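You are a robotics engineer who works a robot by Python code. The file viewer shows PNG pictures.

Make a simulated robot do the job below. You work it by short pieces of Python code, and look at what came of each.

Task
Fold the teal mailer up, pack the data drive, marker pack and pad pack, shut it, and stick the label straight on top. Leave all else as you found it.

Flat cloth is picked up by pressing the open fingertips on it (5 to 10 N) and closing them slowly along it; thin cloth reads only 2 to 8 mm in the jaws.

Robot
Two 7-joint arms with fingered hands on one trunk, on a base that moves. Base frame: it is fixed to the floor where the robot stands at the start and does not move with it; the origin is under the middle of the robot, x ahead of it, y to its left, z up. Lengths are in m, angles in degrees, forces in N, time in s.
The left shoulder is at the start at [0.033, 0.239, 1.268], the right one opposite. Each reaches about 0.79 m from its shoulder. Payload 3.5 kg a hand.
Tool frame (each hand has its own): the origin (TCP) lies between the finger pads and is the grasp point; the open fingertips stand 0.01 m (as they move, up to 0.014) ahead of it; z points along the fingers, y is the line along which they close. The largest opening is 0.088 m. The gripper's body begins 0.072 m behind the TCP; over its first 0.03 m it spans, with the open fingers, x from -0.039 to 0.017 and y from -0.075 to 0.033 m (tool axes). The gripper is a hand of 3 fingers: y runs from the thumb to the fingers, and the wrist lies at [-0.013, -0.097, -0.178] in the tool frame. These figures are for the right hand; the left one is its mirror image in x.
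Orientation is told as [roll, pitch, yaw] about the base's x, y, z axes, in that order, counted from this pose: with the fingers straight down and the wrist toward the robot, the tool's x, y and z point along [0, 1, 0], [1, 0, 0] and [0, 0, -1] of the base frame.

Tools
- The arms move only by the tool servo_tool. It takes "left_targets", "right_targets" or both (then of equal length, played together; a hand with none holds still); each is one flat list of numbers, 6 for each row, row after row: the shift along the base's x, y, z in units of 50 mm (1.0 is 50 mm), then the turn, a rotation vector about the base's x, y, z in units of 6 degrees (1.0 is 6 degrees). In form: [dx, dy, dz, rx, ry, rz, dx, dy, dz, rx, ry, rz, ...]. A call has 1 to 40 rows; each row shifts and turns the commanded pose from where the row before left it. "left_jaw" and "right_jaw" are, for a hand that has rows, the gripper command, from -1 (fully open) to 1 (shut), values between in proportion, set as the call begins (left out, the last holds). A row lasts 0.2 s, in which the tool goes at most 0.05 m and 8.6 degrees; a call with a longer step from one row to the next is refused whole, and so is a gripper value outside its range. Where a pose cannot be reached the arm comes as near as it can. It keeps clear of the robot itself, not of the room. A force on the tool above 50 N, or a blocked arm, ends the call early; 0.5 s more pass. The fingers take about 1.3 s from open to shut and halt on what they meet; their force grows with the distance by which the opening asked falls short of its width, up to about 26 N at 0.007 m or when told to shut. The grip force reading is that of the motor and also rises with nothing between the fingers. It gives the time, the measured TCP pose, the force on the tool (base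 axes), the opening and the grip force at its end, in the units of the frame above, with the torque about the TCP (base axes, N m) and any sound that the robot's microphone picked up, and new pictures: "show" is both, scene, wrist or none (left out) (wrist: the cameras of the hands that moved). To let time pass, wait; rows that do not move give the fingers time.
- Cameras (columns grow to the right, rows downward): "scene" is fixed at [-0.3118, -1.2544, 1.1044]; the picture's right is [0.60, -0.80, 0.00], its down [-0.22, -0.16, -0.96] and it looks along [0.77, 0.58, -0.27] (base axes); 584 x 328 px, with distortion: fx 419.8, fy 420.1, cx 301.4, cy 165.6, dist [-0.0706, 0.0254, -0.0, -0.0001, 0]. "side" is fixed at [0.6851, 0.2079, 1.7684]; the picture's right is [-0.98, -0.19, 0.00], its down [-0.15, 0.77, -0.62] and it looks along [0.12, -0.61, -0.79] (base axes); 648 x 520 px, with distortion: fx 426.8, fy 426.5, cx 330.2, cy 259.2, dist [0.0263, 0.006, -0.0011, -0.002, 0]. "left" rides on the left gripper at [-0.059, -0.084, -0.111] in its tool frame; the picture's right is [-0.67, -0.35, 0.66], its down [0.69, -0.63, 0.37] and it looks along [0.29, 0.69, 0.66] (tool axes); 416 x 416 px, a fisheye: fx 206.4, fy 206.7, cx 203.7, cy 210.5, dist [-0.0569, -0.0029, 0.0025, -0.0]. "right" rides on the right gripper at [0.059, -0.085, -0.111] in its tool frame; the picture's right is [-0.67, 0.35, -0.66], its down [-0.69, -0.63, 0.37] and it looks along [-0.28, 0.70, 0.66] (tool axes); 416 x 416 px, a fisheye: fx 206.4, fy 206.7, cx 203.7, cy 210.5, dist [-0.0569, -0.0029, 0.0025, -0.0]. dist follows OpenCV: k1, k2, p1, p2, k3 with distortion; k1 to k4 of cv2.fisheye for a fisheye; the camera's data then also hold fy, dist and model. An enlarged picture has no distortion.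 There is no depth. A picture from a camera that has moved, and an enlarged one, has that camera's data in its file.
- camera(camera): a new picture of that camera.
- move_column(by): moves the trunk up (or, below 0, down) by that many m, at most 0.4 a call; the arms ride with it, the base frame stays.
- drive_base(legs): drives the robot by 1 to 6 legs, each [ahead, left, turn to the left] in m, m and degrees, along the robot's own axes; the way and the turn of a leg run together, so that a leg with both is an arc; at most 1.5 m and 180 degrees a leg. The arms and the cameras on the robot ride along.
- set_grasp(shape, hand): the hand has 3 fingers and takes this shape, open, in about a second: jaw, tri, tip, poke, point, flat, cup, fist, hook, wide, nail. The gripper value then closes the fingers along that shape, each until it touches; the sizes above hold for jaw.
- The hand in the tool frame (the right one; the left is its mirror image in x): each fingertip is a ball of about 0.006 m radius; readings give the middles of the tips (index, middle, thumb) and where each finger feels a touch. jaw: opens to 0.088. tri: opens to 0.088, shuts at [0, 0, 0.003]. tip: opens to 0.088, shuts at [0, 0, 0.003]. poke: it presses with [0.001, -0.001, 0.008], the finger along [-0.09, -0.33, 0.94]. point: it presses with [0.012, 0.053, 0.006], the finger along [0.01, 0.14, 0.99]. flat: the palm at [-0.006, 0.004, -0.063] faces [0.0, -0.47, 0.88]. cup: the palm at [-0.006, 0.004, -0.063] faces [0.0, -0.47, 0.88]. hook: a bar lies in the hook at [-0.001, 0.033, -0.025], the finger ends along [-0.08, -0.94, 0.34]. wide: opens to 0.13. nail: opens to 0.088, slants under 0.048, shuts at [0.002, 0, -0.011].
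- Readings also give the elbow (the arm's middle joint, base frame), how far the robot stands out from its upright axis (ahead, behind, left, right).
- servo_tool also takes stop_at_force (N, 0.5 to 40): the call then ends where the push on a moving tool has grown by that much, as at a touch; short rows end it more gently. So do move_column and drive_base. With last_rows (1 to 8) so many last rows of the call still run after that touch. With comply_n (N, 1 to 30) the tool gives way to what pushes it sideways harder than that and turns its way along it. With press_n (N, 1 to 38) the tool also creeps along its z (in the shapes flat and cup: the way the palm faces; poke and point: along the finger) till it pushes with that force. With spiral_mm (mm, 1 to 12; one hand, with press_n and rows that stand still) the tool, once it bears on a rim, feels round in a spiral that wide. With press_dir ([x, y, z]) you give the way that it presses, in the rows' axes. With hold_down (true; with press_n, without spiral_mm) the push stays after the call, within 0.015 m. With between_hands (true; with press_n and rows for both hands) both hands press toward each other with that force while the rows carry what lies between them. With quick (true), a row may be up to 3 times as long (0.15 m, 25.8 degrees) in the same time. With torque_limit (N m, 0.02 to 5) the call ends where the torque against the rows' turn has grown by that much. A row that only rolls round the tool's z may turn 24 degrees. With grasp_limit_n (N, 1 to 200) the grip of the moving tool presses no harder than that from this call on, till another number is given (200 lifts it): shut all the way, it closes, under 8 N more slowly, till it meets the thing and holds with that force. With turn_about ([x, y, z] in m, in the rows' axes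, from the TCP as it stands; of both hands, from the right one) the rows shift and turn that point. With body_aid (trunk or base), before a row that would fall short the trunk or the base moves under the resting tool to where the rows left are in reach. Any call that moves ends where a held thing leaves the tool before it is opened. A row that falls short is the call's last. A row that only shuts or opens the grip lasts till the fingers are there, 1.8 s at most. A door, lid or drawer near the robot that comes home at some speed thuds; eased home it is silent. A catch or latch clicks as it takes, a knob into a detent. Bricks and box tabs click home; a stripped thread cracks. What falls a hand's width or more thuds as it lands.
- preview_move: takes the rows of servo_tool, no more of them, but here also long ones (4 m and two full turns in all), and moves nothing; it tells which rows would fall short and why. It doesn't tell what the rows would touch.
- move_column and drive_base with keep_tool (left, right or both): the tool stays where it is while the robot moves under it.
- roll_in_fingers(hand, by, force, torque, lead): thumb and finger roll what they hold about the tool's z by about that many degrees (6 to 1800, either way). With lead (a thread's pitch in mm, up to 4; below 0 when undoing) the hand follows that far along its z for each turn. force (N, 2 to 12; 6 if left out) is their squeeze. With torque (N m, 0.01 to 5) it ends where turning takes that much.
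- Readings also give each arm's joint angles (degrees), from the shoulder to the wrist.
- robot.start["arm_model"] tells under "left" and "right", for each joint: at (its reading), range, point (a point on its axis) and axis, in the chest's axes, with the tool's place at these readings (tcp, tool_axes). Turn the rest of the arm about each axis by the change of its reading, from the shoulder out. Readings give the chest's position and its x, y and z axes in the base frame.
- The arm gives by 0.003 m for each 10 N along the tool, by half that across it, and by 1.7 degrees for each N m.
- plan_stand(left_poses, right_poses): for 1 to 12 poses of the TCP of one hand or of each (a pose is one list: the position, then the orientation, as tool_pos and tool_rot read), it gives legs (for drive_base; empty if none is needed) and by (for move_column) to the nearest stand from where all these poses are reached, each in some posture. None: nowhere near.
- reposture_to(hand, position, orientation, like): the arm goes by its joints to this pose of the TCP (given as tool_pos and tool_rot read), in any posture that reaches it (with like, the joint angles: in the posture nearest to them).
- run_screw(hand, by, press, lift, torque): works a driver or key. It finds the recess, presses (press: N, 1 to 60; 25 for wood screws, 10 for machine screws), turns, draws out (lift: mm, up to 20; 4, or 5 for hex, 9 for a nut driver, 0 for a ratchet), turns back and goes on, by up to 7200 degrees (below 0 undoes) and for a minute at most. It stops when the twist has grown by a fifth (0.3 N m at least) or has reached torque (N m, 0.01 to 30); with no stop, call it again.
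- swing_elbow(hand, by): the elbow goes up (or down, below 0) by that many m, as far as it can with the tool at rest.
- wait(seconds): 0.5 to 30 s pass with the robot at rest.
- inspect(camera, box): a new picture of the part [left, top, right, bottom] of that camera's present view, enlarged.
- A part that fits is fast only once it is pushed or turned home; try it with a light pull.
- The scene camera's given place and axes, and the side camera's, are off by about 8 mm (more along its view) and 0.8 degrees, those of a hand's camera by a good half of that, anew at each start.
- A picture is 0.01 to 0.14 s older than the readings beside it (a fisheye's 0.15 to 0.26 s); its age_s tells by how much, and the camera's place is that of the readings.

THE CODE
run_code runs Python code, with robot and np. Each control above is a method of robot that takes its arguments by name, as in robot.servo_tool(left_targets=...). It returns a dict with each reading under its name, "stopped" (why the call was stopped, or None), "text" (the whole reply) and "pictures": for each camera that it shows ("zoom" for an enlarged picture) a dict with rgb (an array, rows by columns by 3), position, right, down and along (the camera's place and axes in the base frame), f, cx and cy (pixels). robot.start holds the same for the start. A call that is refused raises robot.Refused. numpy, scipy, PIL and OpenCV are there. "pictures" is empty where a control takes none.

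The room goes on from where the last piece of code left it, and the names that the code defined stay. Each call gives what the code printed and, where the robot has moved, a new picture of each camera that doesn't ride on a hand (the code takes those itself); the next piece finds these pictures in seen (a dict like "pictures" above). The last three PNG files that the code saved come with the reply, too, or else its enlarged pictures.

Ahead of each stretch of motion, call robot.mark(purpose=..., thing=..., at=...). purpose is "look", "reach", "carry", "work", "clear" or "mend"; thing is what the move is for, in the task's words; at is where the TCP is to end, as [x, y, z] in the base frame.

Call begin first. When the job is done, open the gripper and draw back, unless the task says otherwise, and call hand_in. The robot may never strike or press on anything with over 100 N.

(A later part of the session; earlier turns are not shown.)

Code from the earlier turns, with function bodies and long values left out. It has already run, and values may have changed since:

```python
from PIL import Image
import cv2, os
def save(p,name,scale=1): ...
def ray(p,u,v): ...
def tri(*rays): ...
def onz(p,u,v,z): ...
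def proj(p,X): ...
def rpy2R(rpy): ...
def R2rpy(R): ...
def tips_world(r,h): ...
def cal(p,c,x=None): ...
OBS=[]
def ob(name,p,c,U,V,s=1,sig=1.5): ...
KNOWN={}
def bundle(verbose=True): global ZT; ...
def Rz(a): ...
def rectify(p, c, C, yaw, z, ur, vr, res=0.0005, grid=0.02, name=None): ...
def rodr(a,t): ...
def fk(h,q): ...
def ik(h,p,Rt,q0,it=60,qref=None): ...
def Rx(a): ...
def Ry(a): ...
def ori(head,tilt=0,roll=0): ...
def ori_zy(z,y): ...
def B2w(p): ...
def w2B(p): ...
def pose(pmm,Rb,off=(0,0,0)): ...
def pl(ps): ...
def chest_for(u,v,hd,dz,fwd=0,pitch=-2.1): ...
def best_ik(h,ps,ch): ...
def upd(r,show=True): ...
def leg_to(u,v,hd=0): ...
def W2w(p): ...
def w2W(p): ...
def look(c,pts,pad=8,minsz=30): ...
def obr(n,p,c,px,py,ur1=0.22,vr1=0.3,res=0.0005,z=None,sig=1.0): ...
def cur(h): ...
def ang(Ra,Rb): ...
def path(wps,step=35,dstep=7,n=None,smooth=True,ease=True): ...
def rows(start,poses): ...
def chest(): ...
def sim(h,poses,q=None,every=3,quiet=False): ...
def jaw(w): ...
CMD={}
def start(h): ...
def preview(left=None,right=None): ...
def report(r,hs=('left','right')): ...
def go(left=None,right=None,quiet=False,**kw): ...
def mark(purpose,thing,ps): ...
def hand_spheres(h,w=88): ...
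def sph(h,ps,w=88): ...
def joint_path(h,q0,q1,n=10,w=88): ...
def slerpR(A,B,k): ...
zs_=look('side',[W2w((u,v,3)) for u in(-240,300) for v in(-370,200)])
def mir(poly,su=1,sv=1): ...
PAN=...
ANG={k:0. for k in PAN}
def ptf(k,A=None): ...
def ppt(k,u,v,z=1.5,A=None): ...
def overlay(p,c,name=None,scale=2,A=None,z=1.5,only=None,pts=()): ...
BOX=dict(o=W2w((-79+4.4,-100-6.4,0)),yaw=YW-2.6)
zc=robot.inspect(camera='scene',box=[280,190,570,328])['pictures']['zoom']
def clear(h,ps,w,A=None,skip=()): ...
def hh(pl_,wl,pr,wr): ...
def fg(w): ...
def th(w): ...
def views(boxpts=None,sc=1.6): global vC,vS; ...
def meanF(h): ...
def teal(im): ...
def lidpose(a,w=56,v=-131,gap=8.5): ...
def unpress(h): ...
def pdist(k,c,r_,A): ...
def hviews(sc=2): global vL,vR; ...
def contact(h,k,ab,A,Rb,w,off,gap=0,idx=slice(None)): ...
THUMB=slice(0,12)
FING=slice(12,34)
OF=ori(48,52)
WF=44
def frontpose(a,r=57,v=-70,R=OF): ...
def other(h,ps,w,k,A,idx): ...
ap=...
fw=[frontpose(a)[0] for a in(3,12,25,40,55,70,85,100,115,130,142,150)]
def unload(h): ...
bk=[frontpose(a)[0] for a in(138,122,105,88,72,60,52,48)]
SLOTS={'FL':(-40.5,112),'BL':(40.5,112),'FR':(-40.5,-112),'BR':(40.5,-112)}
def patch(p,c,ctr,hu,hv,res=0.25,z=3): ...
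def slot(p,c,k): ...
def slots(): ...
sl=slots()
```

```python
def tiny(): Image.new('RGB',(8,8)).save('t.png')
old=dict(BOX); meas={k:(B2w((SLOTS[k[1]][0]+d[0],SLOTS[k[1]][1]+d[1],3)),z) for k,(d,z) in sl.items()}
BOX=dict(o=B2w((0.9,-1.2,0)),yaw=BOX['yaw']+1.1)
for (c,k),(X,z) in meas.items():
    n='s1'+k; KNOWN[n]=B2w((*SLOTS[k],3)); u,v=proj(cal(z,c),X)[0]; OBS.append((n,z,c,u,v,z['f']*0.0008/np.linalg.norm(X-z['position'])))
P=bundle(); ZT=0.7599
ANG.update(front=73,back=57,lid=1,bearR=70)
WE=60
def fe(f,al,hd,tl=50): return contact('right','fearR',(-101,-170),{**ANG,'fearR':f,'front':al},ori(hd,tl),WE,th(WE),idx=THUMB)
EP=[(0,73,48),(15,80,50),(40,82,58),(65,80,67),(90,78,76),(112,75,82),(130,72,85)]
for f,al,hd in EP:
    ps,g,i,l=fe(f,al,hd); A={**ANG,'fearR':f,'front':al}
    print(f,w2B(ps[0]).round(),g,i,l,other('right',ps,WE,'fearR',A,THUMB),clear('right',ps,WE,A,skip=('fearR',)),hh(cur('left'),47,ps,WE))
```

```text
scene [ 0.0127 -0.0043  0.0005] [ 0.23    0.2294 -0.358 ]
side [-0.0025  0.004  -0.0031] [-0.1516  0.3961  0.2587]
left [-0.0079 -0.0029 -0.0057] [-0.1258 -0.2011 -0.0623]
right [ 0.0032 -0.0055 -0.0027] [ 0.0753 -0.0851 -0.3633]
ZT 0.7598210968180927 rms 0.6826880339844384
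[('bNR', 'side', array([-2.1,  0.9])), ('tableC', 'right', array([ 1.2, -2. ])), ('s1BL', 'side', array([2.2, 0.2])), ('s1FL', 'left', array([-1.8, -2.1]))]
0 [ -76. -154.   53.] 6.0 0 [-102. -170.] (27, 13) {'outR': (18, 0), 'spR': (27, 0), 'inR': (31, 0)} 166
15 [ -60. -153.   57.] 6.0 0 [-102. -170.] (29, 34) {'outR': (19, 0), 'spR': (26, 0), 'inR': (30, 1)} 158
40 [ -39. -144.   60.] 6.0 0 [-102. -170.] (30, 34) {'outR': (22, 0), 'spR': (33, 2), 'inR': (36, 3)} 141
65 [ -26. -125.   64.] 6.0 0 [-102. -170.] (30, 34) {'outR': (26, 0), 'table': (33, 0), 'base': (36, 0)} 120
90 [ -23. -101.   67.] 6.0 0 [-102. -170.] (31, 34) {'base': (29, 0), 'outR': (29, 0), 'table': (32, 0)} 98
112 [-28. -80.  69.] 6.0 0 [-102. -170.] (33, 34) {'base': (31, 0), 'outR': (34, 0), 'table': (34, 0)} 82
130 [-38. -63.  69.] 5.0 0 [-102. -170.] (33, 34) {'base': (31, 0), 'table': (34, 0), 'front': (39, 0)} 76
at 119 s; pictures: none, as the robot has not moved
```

```python
ear=[fe(*e)[0] for e in EP]
pre=(ear[0][0]+Rz(BOX['yaw'])@np.array([-0.014,0,0]),ear[0][1])
ap=path([cur('right'),pose((-106,-120,58),OF),pre],step=32,ease=False)
print([clear('right',ps,WE) for ps in ap])
ep=path([pre]+ear,step=17)
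OD=ori(82,68)
def tp(p,R,w=WE): return pose(p,R,th(w))
ret=path([ep[-1],fe(105,72,85)[0],tp((-22,-140,52),ori(84,56)),tp((0,-150,92),ori(83,63)),tp((50,-118,100),OD)],step=30)
A={**ANG,'fearR':66}
print([(w2B(ps[0]).round().tolist(),clear('right',ps,WE,A,skip=('fearR',))) for ps in ret[-5:]])
preview(right=ap+ep+ret)
mark('work','teal mailer front right ear',ep[-1])
r=go(right=ap+ep,right_jaw=jaw(WE)); print(meanF('right'))
ANG.update(fearR=128,front=70)
vL=robot.camera(camera='left')['pictures']['left']
vL=robot.inspect(camera='left',box=[130,0,370,200])['pictures']['zoom']; overlay(vL,'left','a.png',2)
```

```text
[{'front': (14, 12), 'fearR': (36, 0), 'base': (52, 0)}, {'front': (11, 12), 'fearR': (22, 23), 'outR': (47, 0)}, {'front': (9, 12), 'fearR': (12, 12), 'outR': (39, 0)}, {'fearR': (13, 0), 'front': (20, 12), 'outR': (28, 0)}]
[([-12.0, -132.0, 103.0], {'bearR': (40, 0), 'outR': (62, 0), 'inR': (63, 49)}), ([1.0, -136.0, 125.0], {'bearR': (41, 0), 'inR': (72, 49), 'outR': (83, 0)}), ([15.0, -130.0, 131.0], {'bearR': (31, 0), 'inR': (70, 49), 'outR': (88, 0)}), ([33.0, -120.0, 134.0], {'bearR': (18, 0), 'inR': (67, 49), 'back': (86, 0)}), ([52.0, -107.0, 135.0], {'bearR': (15, 3), 'inR': (64, 49), 'back': (69, 0)})]
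every row is in reach
right fingertips at the last pose, as now bent (base frame): [[0.291, -1.085, 0.919], [0.303, -1.092, 0.919], [0.284, -1.107, 0.867]]
t 122.3 stopped None
left B [33.6 49.1 12.3] z [ 0. -0. -1.] y [ 0.45 -0.89  0.  ] F_B [ 0.5 -0.7 24.5] w 0.046 grip 0.1 q [ 46.  34. -45. 101.  74. -74.  13.]
    tips [[42.5, 19.3, 9.0], [54.8, 26.2, 9.4], [19.4, 75.2, 9.6]]
right B [-37.7 -63.4  69.7] z [ 0.07  0.76 -0.64] y [0.06 0.64 0.77] F_B [ 1.1 -0.7  0.5] w 0.06 grip 0.0 q [ 17.  37. -22. 103. 137. -64. -65.]
    tips [[-40.0, -37.1, 96.2], [-26.3, -39.2, 95.6], [-38.5, -84.7, 41.0]]
   | left_touch: [[-0.0083, 0.0321, 0.0093], [0.0076, 0.0295, 0.0092], [-0.004, -0.032, 0.0091]]
   | right_touch: [-, -, [0.0029, -0.034, 0.007]]
   | right joints allow a turn about the tool's z of: [40.0, -200.0]
[ 1.1012 -0.6537  0.5   ]
at 122 s; pictures: scene, side, a.png
```

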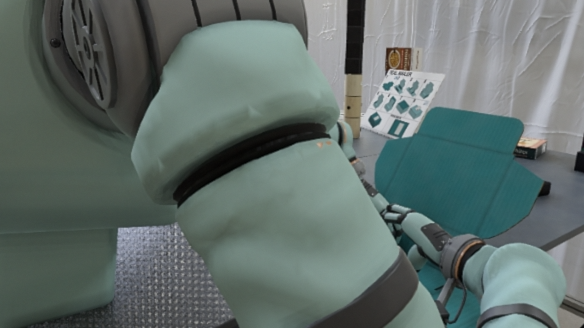

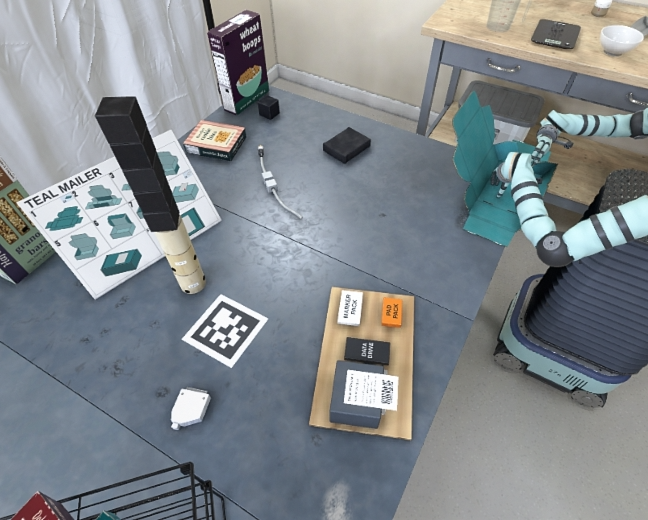

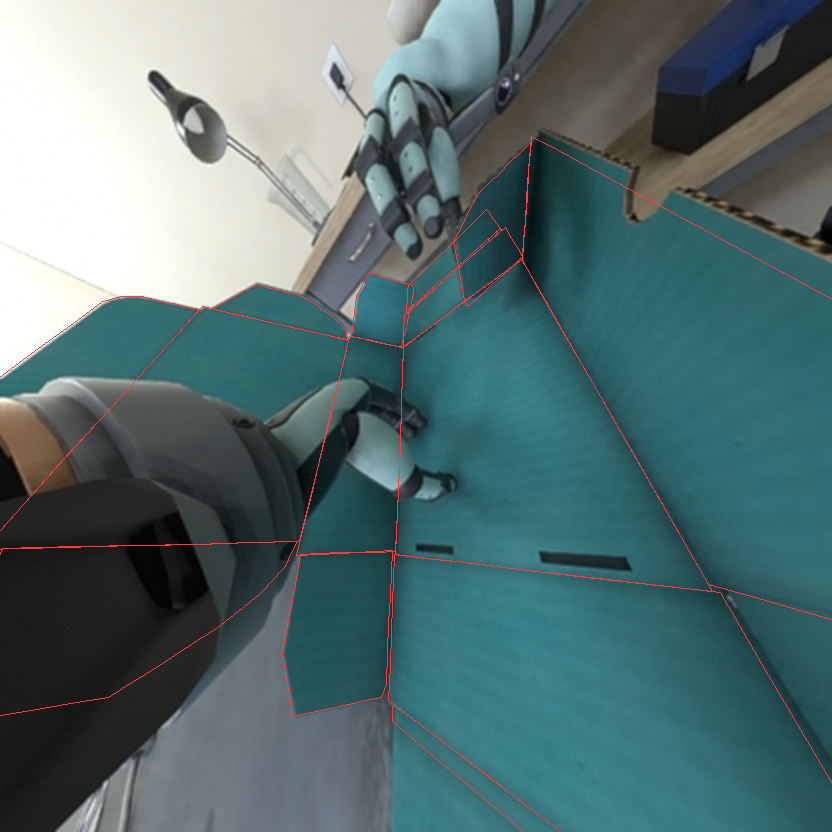

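```python
for al in(57,66,72,78):
    for z in np.arange(100,50,-1.):
        c,r_=sph('right',tp((56,-116,z),OD),WE); dd,l=pdist('bearR',c,r_,{**ANG,'back':al})
        if dd.min()<=0: print(al,z,dd.argmin(),l[dd.argmin()].round()); break
zdip=z
dip=[tp((56,-116,zz),OD) for zz in(92,85,79,zdip,zdip)]
mark('work','teal mailer back wall',dip[-1])
r=go(right=ret+dip); print(meanF('right'))
ANG.update(fearR=66,front=68,back=76)
def lview(name='a.png',box=(110,20,320,170),sc=2,c='left',**kw):
    global vL
    vL=robot.inspect(camera=c,box=list(box))['pictures']['zoom']; overlay(vL,c,name,sc,**kw)
lview()
```

```text
57 84.0 4 [ 138. -186.    4.]
66 81.0 3 [ 144. -172.    5.]
72 79.0 3 [ 148. -165.    2.]
78 76.0 2 [ 148. -154.    4.]
t 125.4 stopped None
left B [33.3 48.4 12.5] z [ 0.  0. -1.] y [ 0.46 -0.89  0.  ] F_B [ 6.  -2.4 25.3] w 0.0509 grip 0.0 q [ 46.  33. -45. 101.  74. -74.  14.]
    tips [[43.9, 17.6, 10.3], [55.1, 27.7, 10.2], [18.7, 76.1, 9.2]]
right B [  57.4 -107.5  116.2] z [ 0.13  0.91 -0.38] y [0.06 0.38 0.92] F_B [-4.6 -4.6 18.1] w 0.0589 grip 0.1 q [ 27.  23.  -3.  79. 153. -88. -63.]
    tips [[55.3, -90.1, 149.3], [69.0, -92.7, 148.4], [52.9, -115.7, 86.0]]
   | left_touch: [[-0.0081, 0.0339, 0.0103], [0.0069, 0.0287, 0.0106], [-0.0035, -0.0354, 0.0102]]
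   | right_touch: [-, -, [0.003, -0.043, -0.0107]]
   | right joints allow a turn about the tool's z of: [60.0, -50.0]
[-4.5689 -4.6071 18.1   ]
at 126 s; pictures: scene, side, a.png
```

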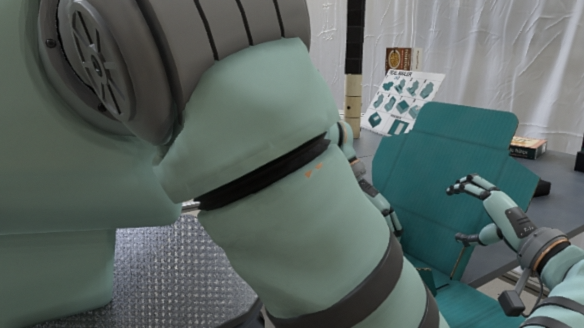

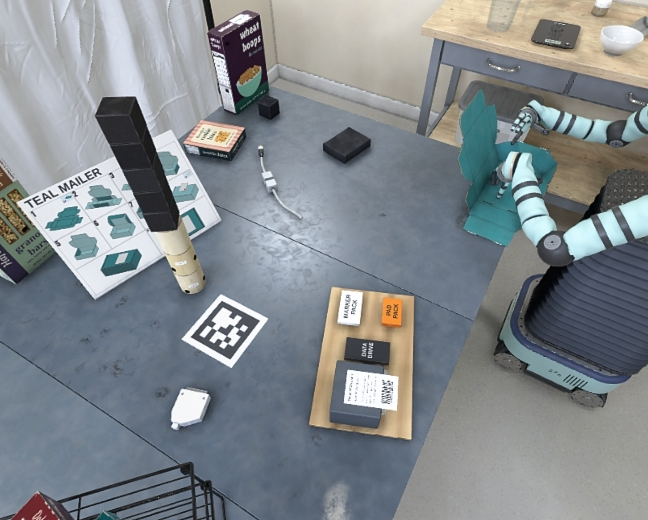

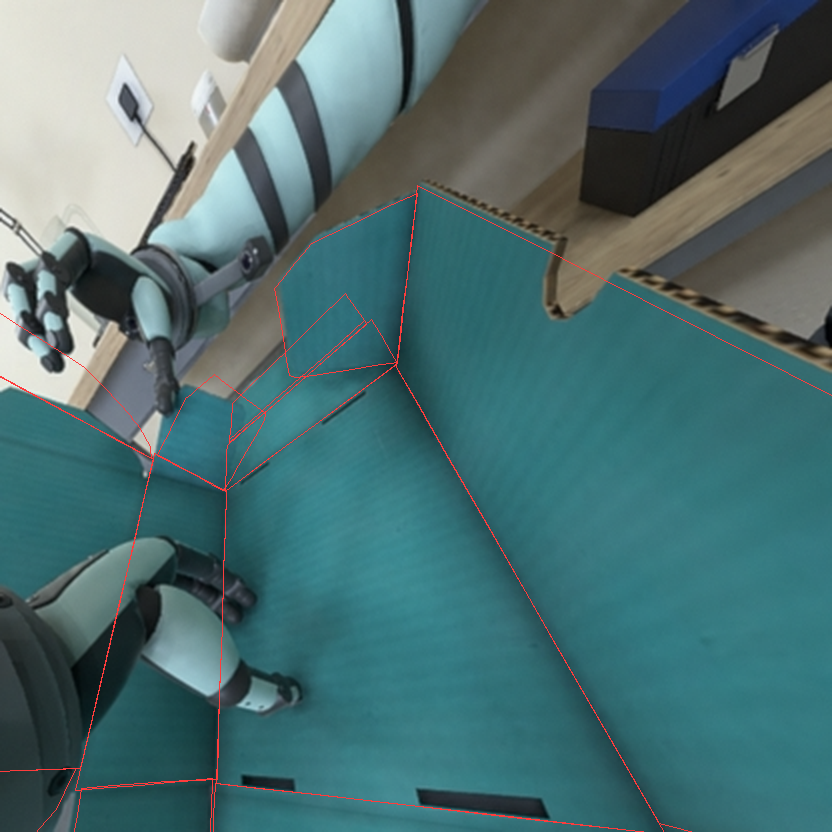

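```python
ANG.update(back=65,front=67,fearR=66,bearR=70)
def sideA(n,t1,beta,A=None,split=None):
    b1=min(beta,90) if split is None else split
    return {**(A or ANG),'out'+n:t1,'sp'+n:b1,'in'+n:beta-b1}
def sidepose(h,t1,beta,u,rho,R,w,A=None):
    n='R' if h=='right' else 'L'; s=-1 if n=='R' else 1
    off=fg(w) if h=='right' else (2,)+fg(w)[1:]
    return contact(h,'in'+n,(u,s*(196.3+rho)),sideA(n,t1,beta,A),R,w,off,idx=slice(12,34))
LIFT=[(0,0,-10,55,60,58),(10,0,-10,55,59,57),(25,0,-12,55,56,54),(45,0,-17,55,52,48),(65,0,-22,55,48,42),(85,0,-27,55,44,38),(92,0,-28,55,43,37),(93,15,-30,55,41,34),(93,35,-32,54,38,31),(91,60,-34,53,35,28),(89,80,-35,52,33,25)]
for t1,be,u,rho,hd,tl in LIFT:
    ps,g,i,l=sidepose('right',t1,be,u,rho,ori(hd,tl),88); A=sideA('R',t1,be)
    print(t1,be,w2B(ps[0]).round(),g,i+12,l,other('right',ps,88,'inR',A,FING),clear('right',ps,88,A,skip=('inR',)),hh(cur('left'),47,ps,88),'thumb',w2B(ps[0]+ps[1]@np.array(th(88))/1000).round())
lf=[sidepose('right',t1,be,u,rho,ori(hd,tl),88)[0] for t1,be,u,rho,hd,tl in LIFT]
O0=ori(60,58); f0=w2B(lf[0][0]+lf[0][1]@np.array(fg(88))/1000); print(f0)
CMD['right']=dip[-1]
ap=path([dip[-1],tp((55,-124,100),OD),pose((20,-225,120),ori(72,62)),pose((-22,-288,25),O0,fg(88)),pose(f0+(-16,-30,-4),O0,fg(88)),pose(f0+(0,-1,-5),O0,fg(88))],step=42)
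print([clear('right',ps,88) for ps in ap[2:]])
preview(right=ap+lf)
```

```text
0 0 [ -26. -276.  -63.] 22.0 17 [ -29. -264.] (37, 34) {'spR': (50, 12), 'outR': (56, 12), 'fearR': (110, 12)} 256 thumb [ -39. -297. -107.]
10 0 [ -27. -278.  -37.] 20.0 17 [ -29. -266.] (39, 34) {'spR': (49, 12), 'outR': (55, 12), 'fearR': (102, 12)} 253 thumb [ -40. -300.  -81.]
25 0 [ -32. -272.    2.] 17.0 17 [ -32. -267.] (40, 34) {'spR': (48, 12), 'outR': (54, 12), 'fearR': (91, 12)} 245 thumb [ -47. -295.  -40.]
45 0 [ -41. -250.   50.] 14.0 17 [ -36. -269.] (39, 34) {'spR': (47, 12), 'outR': (53, 12), 'fearR': (69, 12)} 229 thumb [ -60. -275.   10.]
65 0 [ -50. -213.   86.] 11.0 16 [ -38. -267.] (38, 34) {'spR': (47, 12), 'fearR': (49, 12), 'outR': (54, 12)} 204 thumb [ -74. -240.   50.]
85 0 [ -58. -168.  105.] 10.0 12 [ -32. -251.] (40, 34) {'spR': (49, 12), 'fearR': (51, 12), 'outR': (55, 12)} 170 thumb [ -86. -195.   72.]
92 0 [ -60. -151.  108.] 10.0 12 [ -33. -251.] (41, 34) {'fearR': (43, 0), 'spR': (49, 12), 'outR': (55, 12)} 157 thumb [ -89. -178.   75.]
93 15 [ -64. -133.  110.] 10.0 12 [ -35. -253.] (44, 0) {'fearR': (30, 0), 'front': (40, 0), 'outR': (41, 0)} 143 thumb [ -95. -159.   80.]
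93 35 [ -68. -112.  105.] 10.0 12 [ -37. -253.] (32, 0) {'fearR': (14, 0), 'front': (18, 0), 'outR': (26, 0)} 125 thumb [-102. -138.   77.]
91 60 [-73. -94.  90.] 8.0 12 [ -38. -254.] (31, 0) {'front': (-2, 0), 'fearR': (-1, 0), 'outR': (24, 0)} 106 thumb [-108. -119.   64.]
89 80 [-75. -87.  75.] 7.0 12 [ -39. -254.] (37, 2) {'front': (5, 2), 'fearR': (6, 2), 'outR': (29, 0)} 97 thumb [-113. -112.   51.]
[ -10.  -251.3  -22. ]
[{'bearR': (33, 0), 'fearR': (75, 0), 'inR': (75, 49)}, {'bearR': (70, 0), 'inR': (72, 0), 'spR': (74, 0)}, {'inR': (65, 0), 'spR': (82, 0), 'outR': (85, 0)}, {'inR': (51, 0), 'spR': (88, 0), 'outR': (93, 0)}, {'inR': (37, 0), 'spR': (99, 0), 'outR': (105, 0)}, {'inR': (45, 0), 'spR': (103, 12), 'outR': (108, 12)}, {'inR': (45, 12), 'spR': (91, 12), 'outR': (97, 12)}, {'inR': (20, 12), 'spR': (84, 12), 'outR': (90, 12)}, {'inR': (15, 12), 'spR': (81, 12), 'outR': (87, 12)}, {'inR': (18, 15), 'spR': (77, 12), 'outR': (83, 12)}, {'inR': (5, 17), 'spR': (53, 12), 'outR': (59, 12)}]
right hand would fall short: row 22, 23, 24 (row 22: joint 4 at its end (1 is at the shoulder); short by 0.007 m and 1.0 degrees; another posture of the arm reaches the last pose; with body_aid the robot looks for a place from which the rows are in reach)
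right fingertips at the last pose, as now bent (base frame): [[0.208, -1.023, 0.846], [0.211, -1.037, 0.846], [0.143, -1.045, 0.815]]
at 126 s; pictures: scene, side
```

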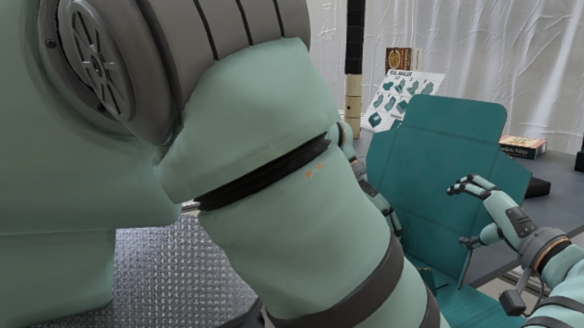

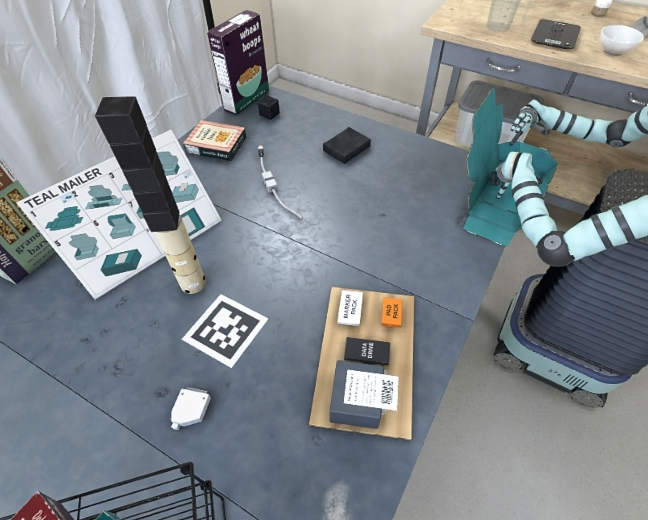

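```python
r=upd(robot.wait(seconds=0.5),False); report(r); print(meanF('right'))
ANG['back']=77
vS=look('side',[B2w(ppt(k,a,b)) for k in('lid','flap','bearL','bearR','dustL') for a,b in PAN[k][2]]); overlay(vS,'side','a.png',1.3)
```

```text
t 126.7 stopped None
left B [33.3 49.  13.5] z [ 0.01 -0.01 -1.  ] y [ 0.46 -0.89  0.01] F_B [ 3.7 -0.4 26.1] w 0.0496 grip 0.1 q [ 46.  33. -44. 101.  74. -74.  13.]
    tips [[42.4, 20.2, 9.2], [56.0, 26.1, 11.3], [18.8, 77.7, 11.0]]
right B [  58.  -107.3  116.9] z [ 0.13  0.91 -0.39] y [0.06 0.39 0.92] F_B [-4.3 -6.8 18.6] w 0.0615 grip 0.0 q [ 27.  23.  -3.  79. 152. -88. -63.]
    tips [[55.9, -89.5, 149.8], [69.6, -92.2, 149.0], [56.3, -120.8, 82.4]]
   | left_mean force: [3.69, -2.65, 26.29]
   | left_touch: [[-0.0087, 0.0319, 0.0104], [0.0082, 0.0296, 0.0101], [-0.0035, -0.0354, 0.0089]]
   | right_mean force: [-6.48, -4.06, 19.01]
   | right_touch: [-, -, [-0.0016, -0.0489, -0.0123]]
[-4.6321 -6.0842 19.01  ]
at 127 s; pictures: scene, side, a.png
```

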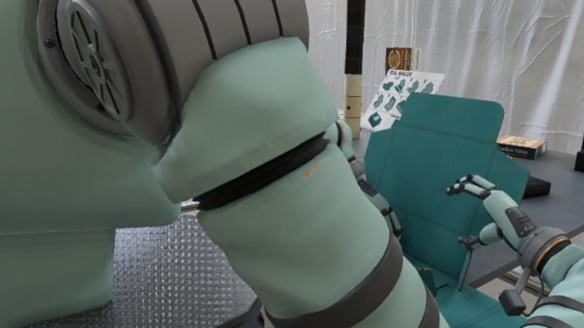

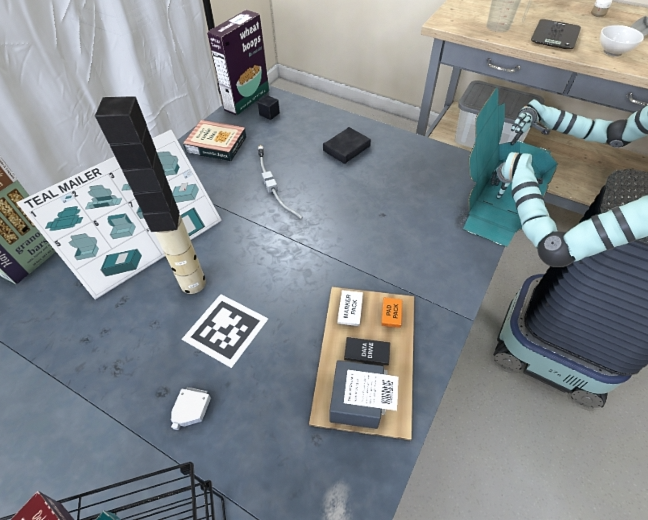

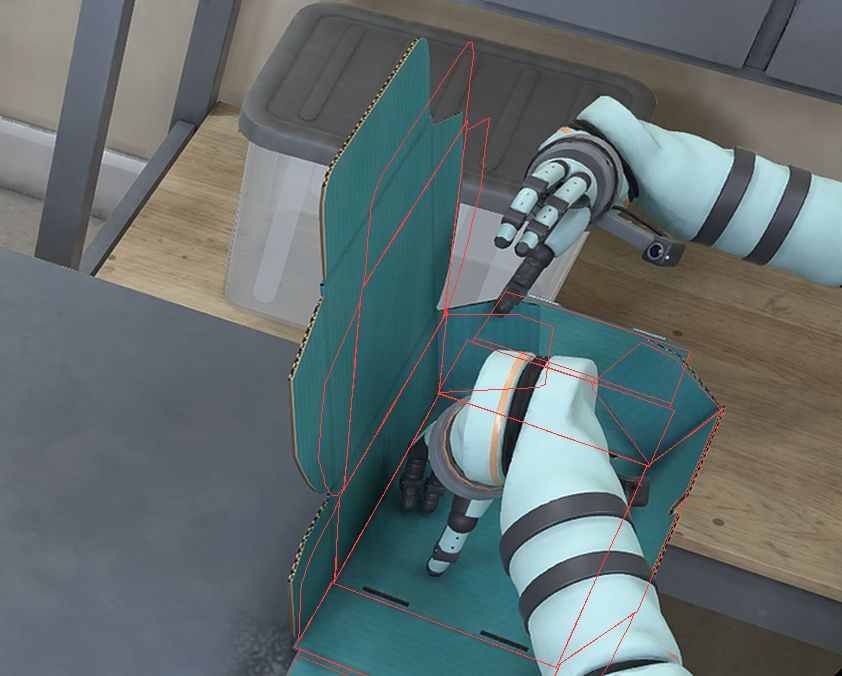

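```python
ANG.update(back=66)
def ori3(hd,tl,ro=0): return ori(hd,tl)@Ry(ro)
LIFT=[(0,0,-10,55,60,58,0),(10,0,-11,55,59,57,2),(25,0,-14,55,56,54,6),(45,0,-21,55,51,48,12),(65,0,-29,55,46,42,18),(85,0,-36,55,41,38,23),(92,0,-39,55,39,37,25),(93,15,-42,55,37,35,26),(93,35,-44,54,35,32,27),(91,60,-45,53,33,29,28),(89,80,-45,52,33,26,28)]
lf=[]
for t1,be,u,rho,hd,tl,ro in LIFT:
    ps,g,i,l=sidepose('right',t1,be,u,rho,ori3(hd,tl,ro),88); A=sideA('R',t1,be); lf.append(ps)
    if t1>80: print(t1,be,w2B(ps[0]).round(),g,i+12,l,other('right',ps,88,'inR',A,FING),clear('right',ps,88,A,skip=('inR',)),'thumb',w2B(ps[0]+ps[1]@np.array(th(88))/1000).round())
CMD['right']=dip[-1]
preview(right=ap+lf)
```

```text
85 0 [ -68. -167.  106.] 9.0 12 [ -42. -253.] (53, 34) {'fearR': (49, 23), 'spR': (49, 23), 'outR': (55, 23)} thumb [ -98. -191.   73.]
92 0 [ -72. -150.  108.] 9.0 12 [ -45. -254.] (55, 34) {'fearR': (45, 0), 'spR': (48, 23), 'front': (53, 0)} thumb [-103. -173.   76.]
93 15 [ -77. -129.  109.] 8.0 12 [ -47. -255.] (47, 0) {'fearR': (31, 0), 'front': (34, 0), 'outR': (43, 0)} thumb [-110. -153.   78.]
93 35 [ -81. -108.  103.] 7.0 12 [ -49. -255.] (40, 0) {'front': (15, 0), 'fearR': (16, 0), 'outR': (35, 0)} thumb [-116. -132.   74.]
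91 60 [-84. -93.  88.] 6.0 23 [ -41. -244.] (42, 1) {'front': (9, 1), 'fearR': (10, 0), 'outR': (36, 0)} thumb [-121. -115.   61.]
89 80 [-84. -89.  76.] 8.0 23 [ -41. -243.] (36, 39) {'front': (11, 3), 'fearR': (12, 2), 'spR': (33, 31)} thumb [-123. -112.   51.]
every row is in reach
right fingertips at the last pose, as now bent (base frame): [[0.198, -1.021, 0.85], [0.204, -1.033, 0.844], [0.134, -1.041, 0.817]]
at 127 s; pictures: scene, side
```

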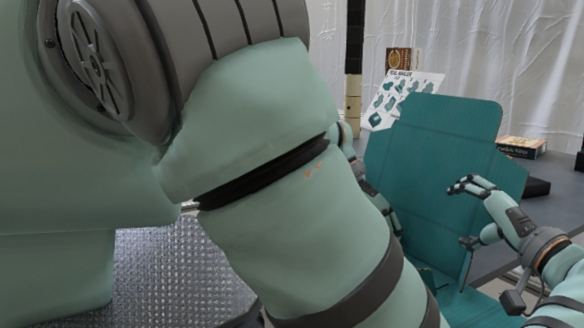

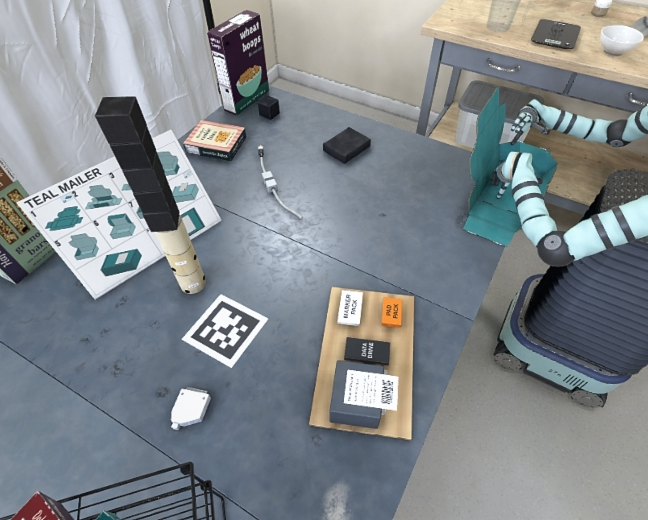

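```python
mark('reach','teal mailer right side wall',ap[-1])
CMD['right']=dip[-1]
go(right=ap[:2],quiet=True) if False else None
r=go(right=ap,right_jaw=jaw(WE) if False else -1)
lview(box=(120,40,320,170))
```

```text
t 130.5 stopped None
left B [33.2 48.6 13.2] z [ 0. -0. -1.] y [ 0.45 -0.89  0.  ] F_B [-1.1  0.2 24.5] w 0.0484 grip 0.1 q [ 46.  33. -45. 101.  74. -74.  13.]
    tips [[43.1, 18.8, 10.1], [55.8, 25.6, 10.8], [18.9, 77.4, 10.9]]
right B [ -25.9 -275.5  -69.3] z [ 0.42  0.73 -0.53] y [0.27 0.46 0.85] F_B [ 0.4 -0.4  0.5] w 0.0873 grip 0.0 q [   9.   20.   19.   62.  151. -104.  -80.]
    tips [[-17.0, -247.7, -30.2], [-2.8, -255.4, -28.2], [-38.8, -298.4, -113.0]]
   | left_touch: [[-0.0082, 0.0327, 0.0101], [0.0078, 0.0297, 0.0103], [-0.0032, -0.035, 0.0088]]
   | right joints allow a turn about the tool's z of: [80.0, -150.0]
at 131 s; pictures: scene, side, a.png
```

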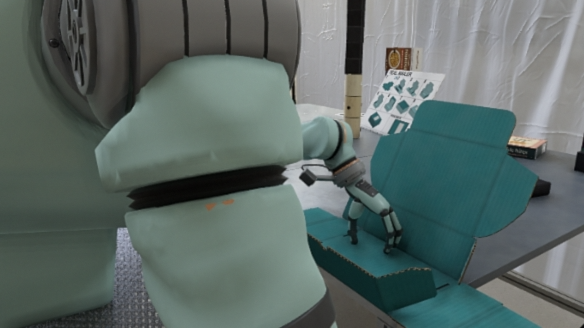

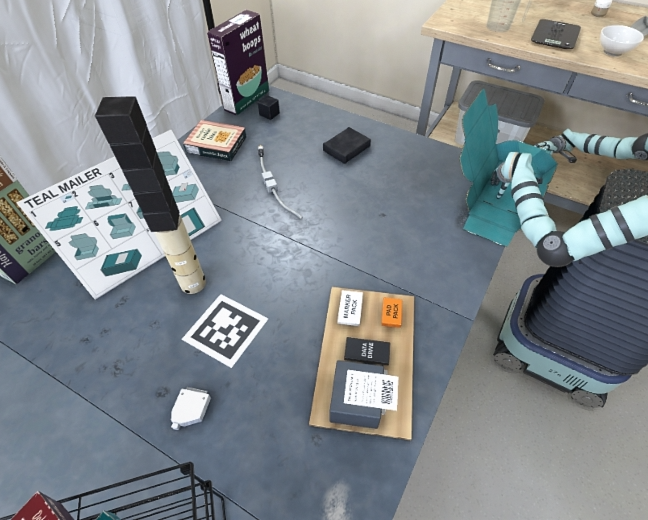

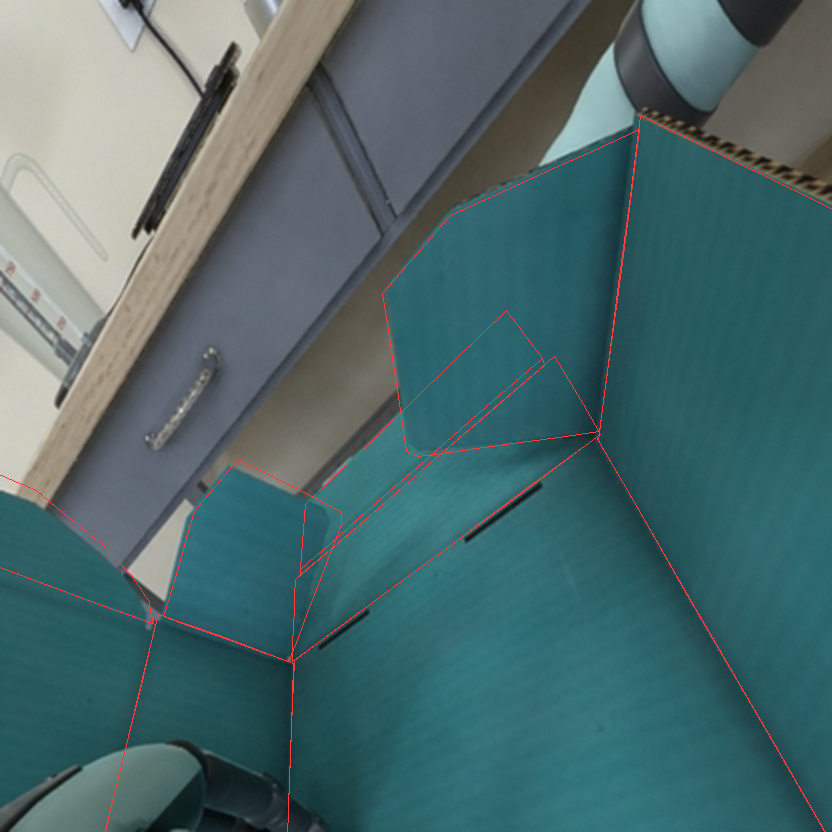

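```python
ANG.update(back=64,bearR=64)
mark('work','teal mailer right side wall',lf[-1])
p1=path([cur('right')]+lf[:6],step=22)
r=go(right=p1+[p1[-1]]*2); print(meanF('right'))
ANG=sideA('R',85,0); ANG.update(bearR=86,fearR=86)
lview(box=(110,0,330,170))
```

```text
t 134.2 stopped None
left B [33.3 48.9 13.2] z [ 0. -0. -1.] y [ 0.45 -0.89  0.  ] F_B [ 0.  -0.3 24.7] w 0.0459 grip 0.1 q [ 46.  33. -45. 101.  74. -74.  13.]
    tips [[42.6, 20.3, 9.8], [55.9, 25.9, 10.8], [20.2, 74.6, 11.2]]
right B [ -66.6 -167.2  107. ] z [ 0.17  0.67 -0.72] y [0.6  0.51 0.62] F_B [-0.  -1.1  1. ] w 0.0879 grip 0.1 q [ -6.  30.   7. 127. 110. -66. -20.]
    tips [[-40.2, -137.2, 138.1], [-29.3, -143.5, 133.4], [-96.4, -192.8, 75.3]]
   | left_mean force: [-0.06, 0.53, 25.95]
   | left_touch: [[-0.0096, 0.0306, 0.0105], [0.0083, 0.0288, 0.0102], [-0.004, -0.0336, 0.0089]]
   | right_mean force: [-0.26, -0.98, 0.13]
   | right_touch: [[0.0097, 0.0561, 0.0045], -, -]
   | right joints allow a turn about the tool's z of: [50.0, -230.0]
[ 0.1023 -1.0087  0.13  ]
at 134 s; pictures: scene, side, a.png
```

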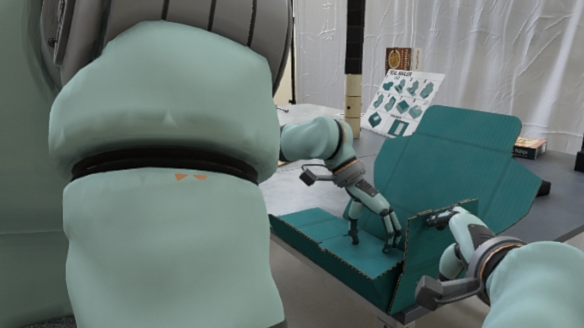

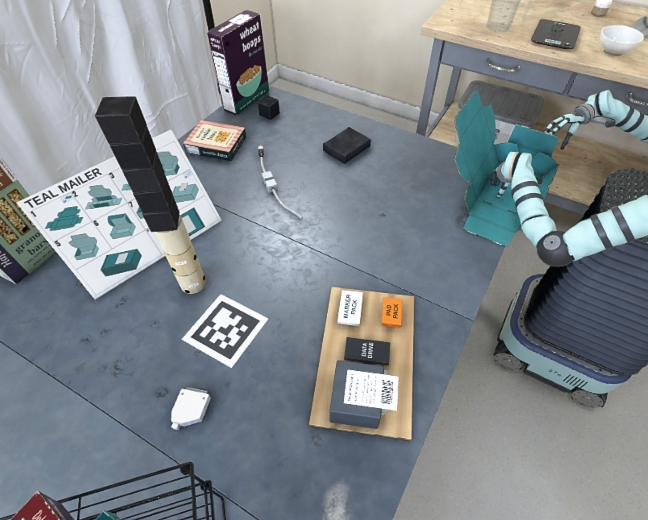

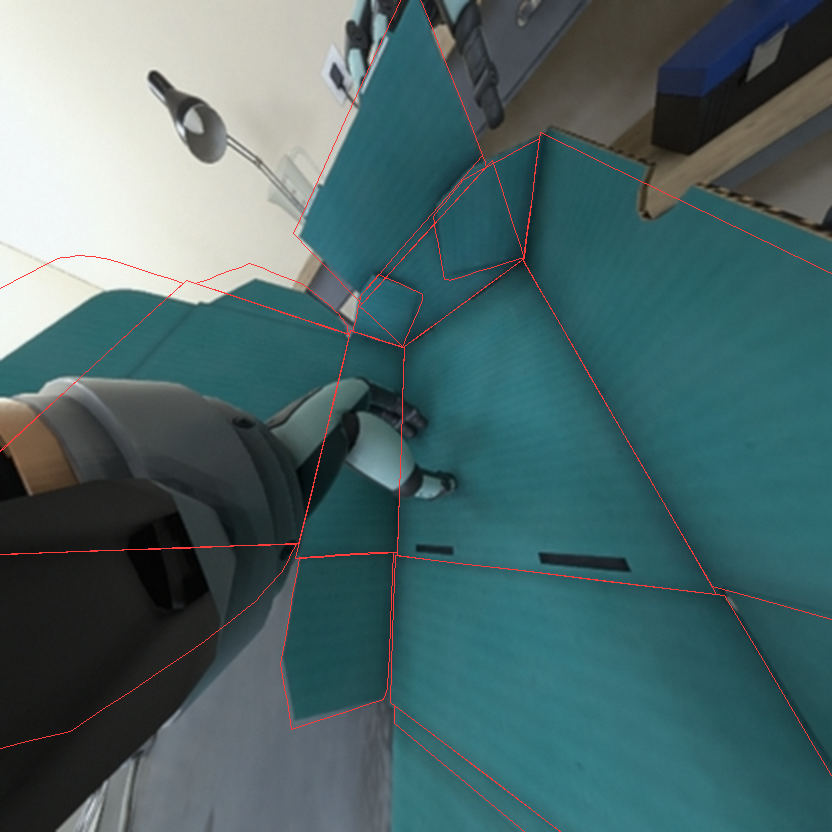

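```python
ANG.update(back=57,front=64)
p2=path([cur('right')]+lf[6:9],step=14)
r=go(right=p2+[p2[-1]]*2); print(meanF('right'))
ANG=sideA('R',93,35); ANG.update(bearR=100,fearR=100)
def zoomL(ctr,rad,c='left',name='a.png',sc=2,**kw):
    global vL
    vL=look(c,[B2w(np.array(ctr)+rad*np.array(d)) for d in((1,0,0),(-1,0,0),(0,1,0),(0,-1,0),(0,0,1),(0,0,-1))],pad=2); return overlay(vL,c,name,sc,**kw)
zoomL((0,-100,65),85)
zoomL((-20,-110,65),90,'scene','b.png',1.6)
```

```text
t 136.5 stopped None
left B [32.4 47.7 12.8] z [ 0. -0. -1.] y [ 0.45 -0.89  0.  ] F_B [-0.2 -1.2 25. ] w 0.0472 grip 0.0 q [ 46.  33. -45. 101.  74. -74.  14.]
    tips [[41.4, 18.8, 9.0], [55.0, 24.7, 10.4], [18.4, 74.9, 9.7]]
right B [ -81.1 -107.9  103.1] z [ 0.13  0.64 -0.75] y [0.69 0.49 0.54] F_B [ 0.1 -1.5  2.2] w 0.0847 grip 0.1 q [ -5.  25.  -2. 134.  89. -64.  -2.]
    tips [[-57.3, -82.6, 121.9], [-39.9, -86.0, 124.9], [-116.4, -132.8, 75.2]]
   | left_mean force: [-0.1, -1.31, 25.66]
   | left_touch: [[-0.0085, 0.0312, 0.0098], [0.0071, 0.0289, 0.0103], [-0.0032, -0.0336, 0.0096]]
   | right_mean force: [0.04, -1.35, 1.6]
   | right_touch: [[0.0078, 0.0429, 0.0101], -, -]
   | right joints allow a turn about the tool's z of: [30.0, -240.0]
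[ 0.5135 -1.2492  1.6   ]
at 137 s; pictures: scene, side, a.png, b.png
```

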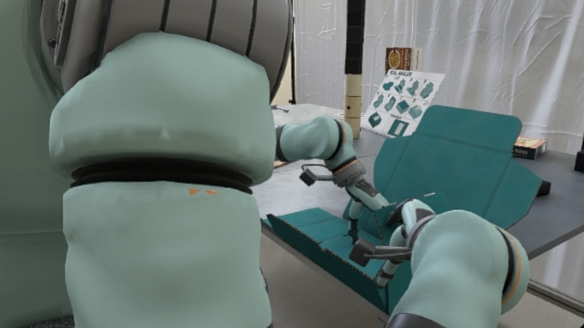

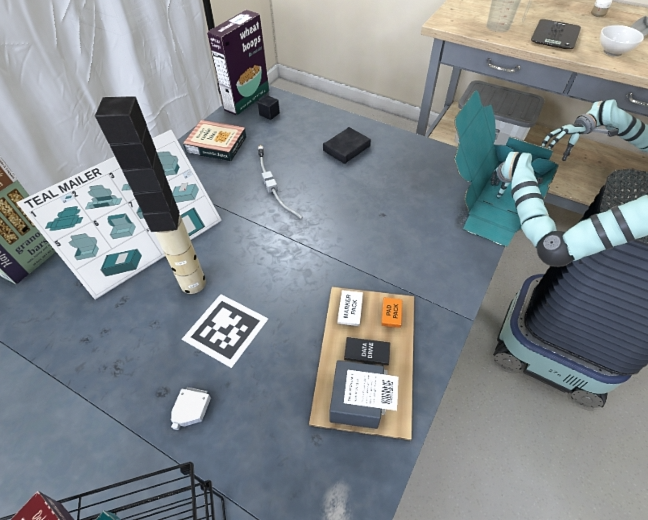

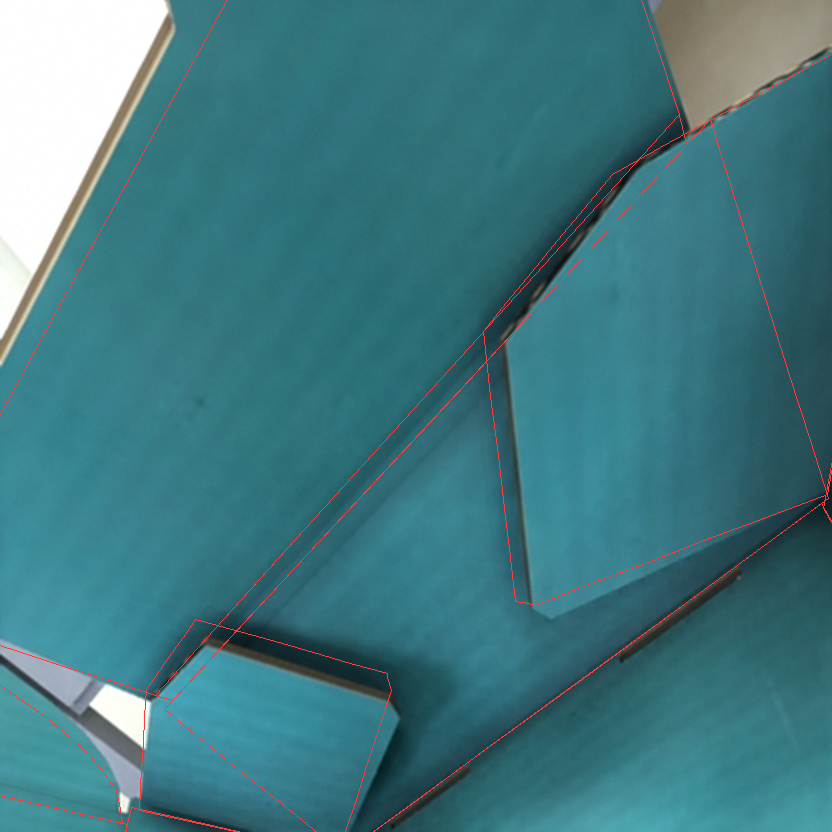

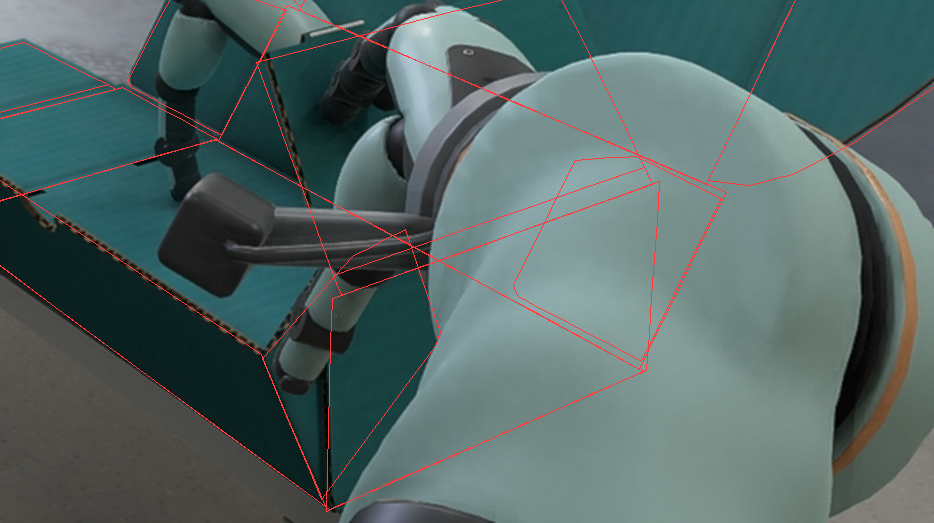

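```python
ANG.update(back=56,front=63)
t1=sidepose('right',90,55,-46,52,ori3(33,29,28),88)[0]; t2=sidepose('right',87,70,-46,51,ori3(33,27,28),88)[0]
print(clear('right',t1,88,sideA('R',90,55),skip=('inR',)),clear('right',t2,88,sideA('R',87,70),skip=('inR',)))
p3=path([cur('right'),t1,t2],step=9)
r=go(right=p3+[p3[-1]]*2); print(meanF('right'))
ANG=sideA('R',88,68); ANG.update(bearR=115,fearR=110)
zoomL((0,-100,55),85)
zoomL((-20,-110,65),90,'scene','b.png',1.6)
```

```text
{'front': (7, 0), 'fearR': (9, 0), 'outR': (37, 0)} {'front': (8, 0), 'fearR': (10, 0), 'outR': (38, 1)}
t 138.2 stopped None
left B [31.8 47.9 12.3] z [-0. -0. -1.] y [ 0.45 -0.89  0.  ] F_B [ 1.2 -2.3 26. ] w 0.0482 grip 0.1 q [ 46.  33. -45. 101.  74. -74.  14.]
    tips [[41.3, 18.8, 9.6], [54.8, 26.1, 9.1], [18.2, 74.7, 9.7]]
right B [-86.5 -98.1  84.8] z [ 0.08  0.61 -0.78] y [0.75 0.48 0.46] F_B [-0.7 -0.9  4.6] w 0.0849 grip 0.0 q [ -5.  23.  -6. 135.  82. -67.   6.]
    tips [[-57.9, -72.7, 102.0], [-42.9, -76.9, 102.0], [-124.8, -122.8, 61.0]]
   | left_mean force: [-0.44, -2.01, 24.51]
   | left_touch: [[-0.0075, 0.0326, 0.0083], [0.0074, 0.0282, 0.0085], [-0.0032, -0.0336, 0.0085]]
   | right_mean force: [-0.46, -0.61, 4.12]
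   | right_touch: [[0.0067, 0.0453, 0.0086], -, -]
   | right joints allow a turn about the tool's z of: [30.0, -260.0]
[-0.2153 -0.733   4.12  ]
at 138 s; pictures: scene, side, a.png, b.png
```

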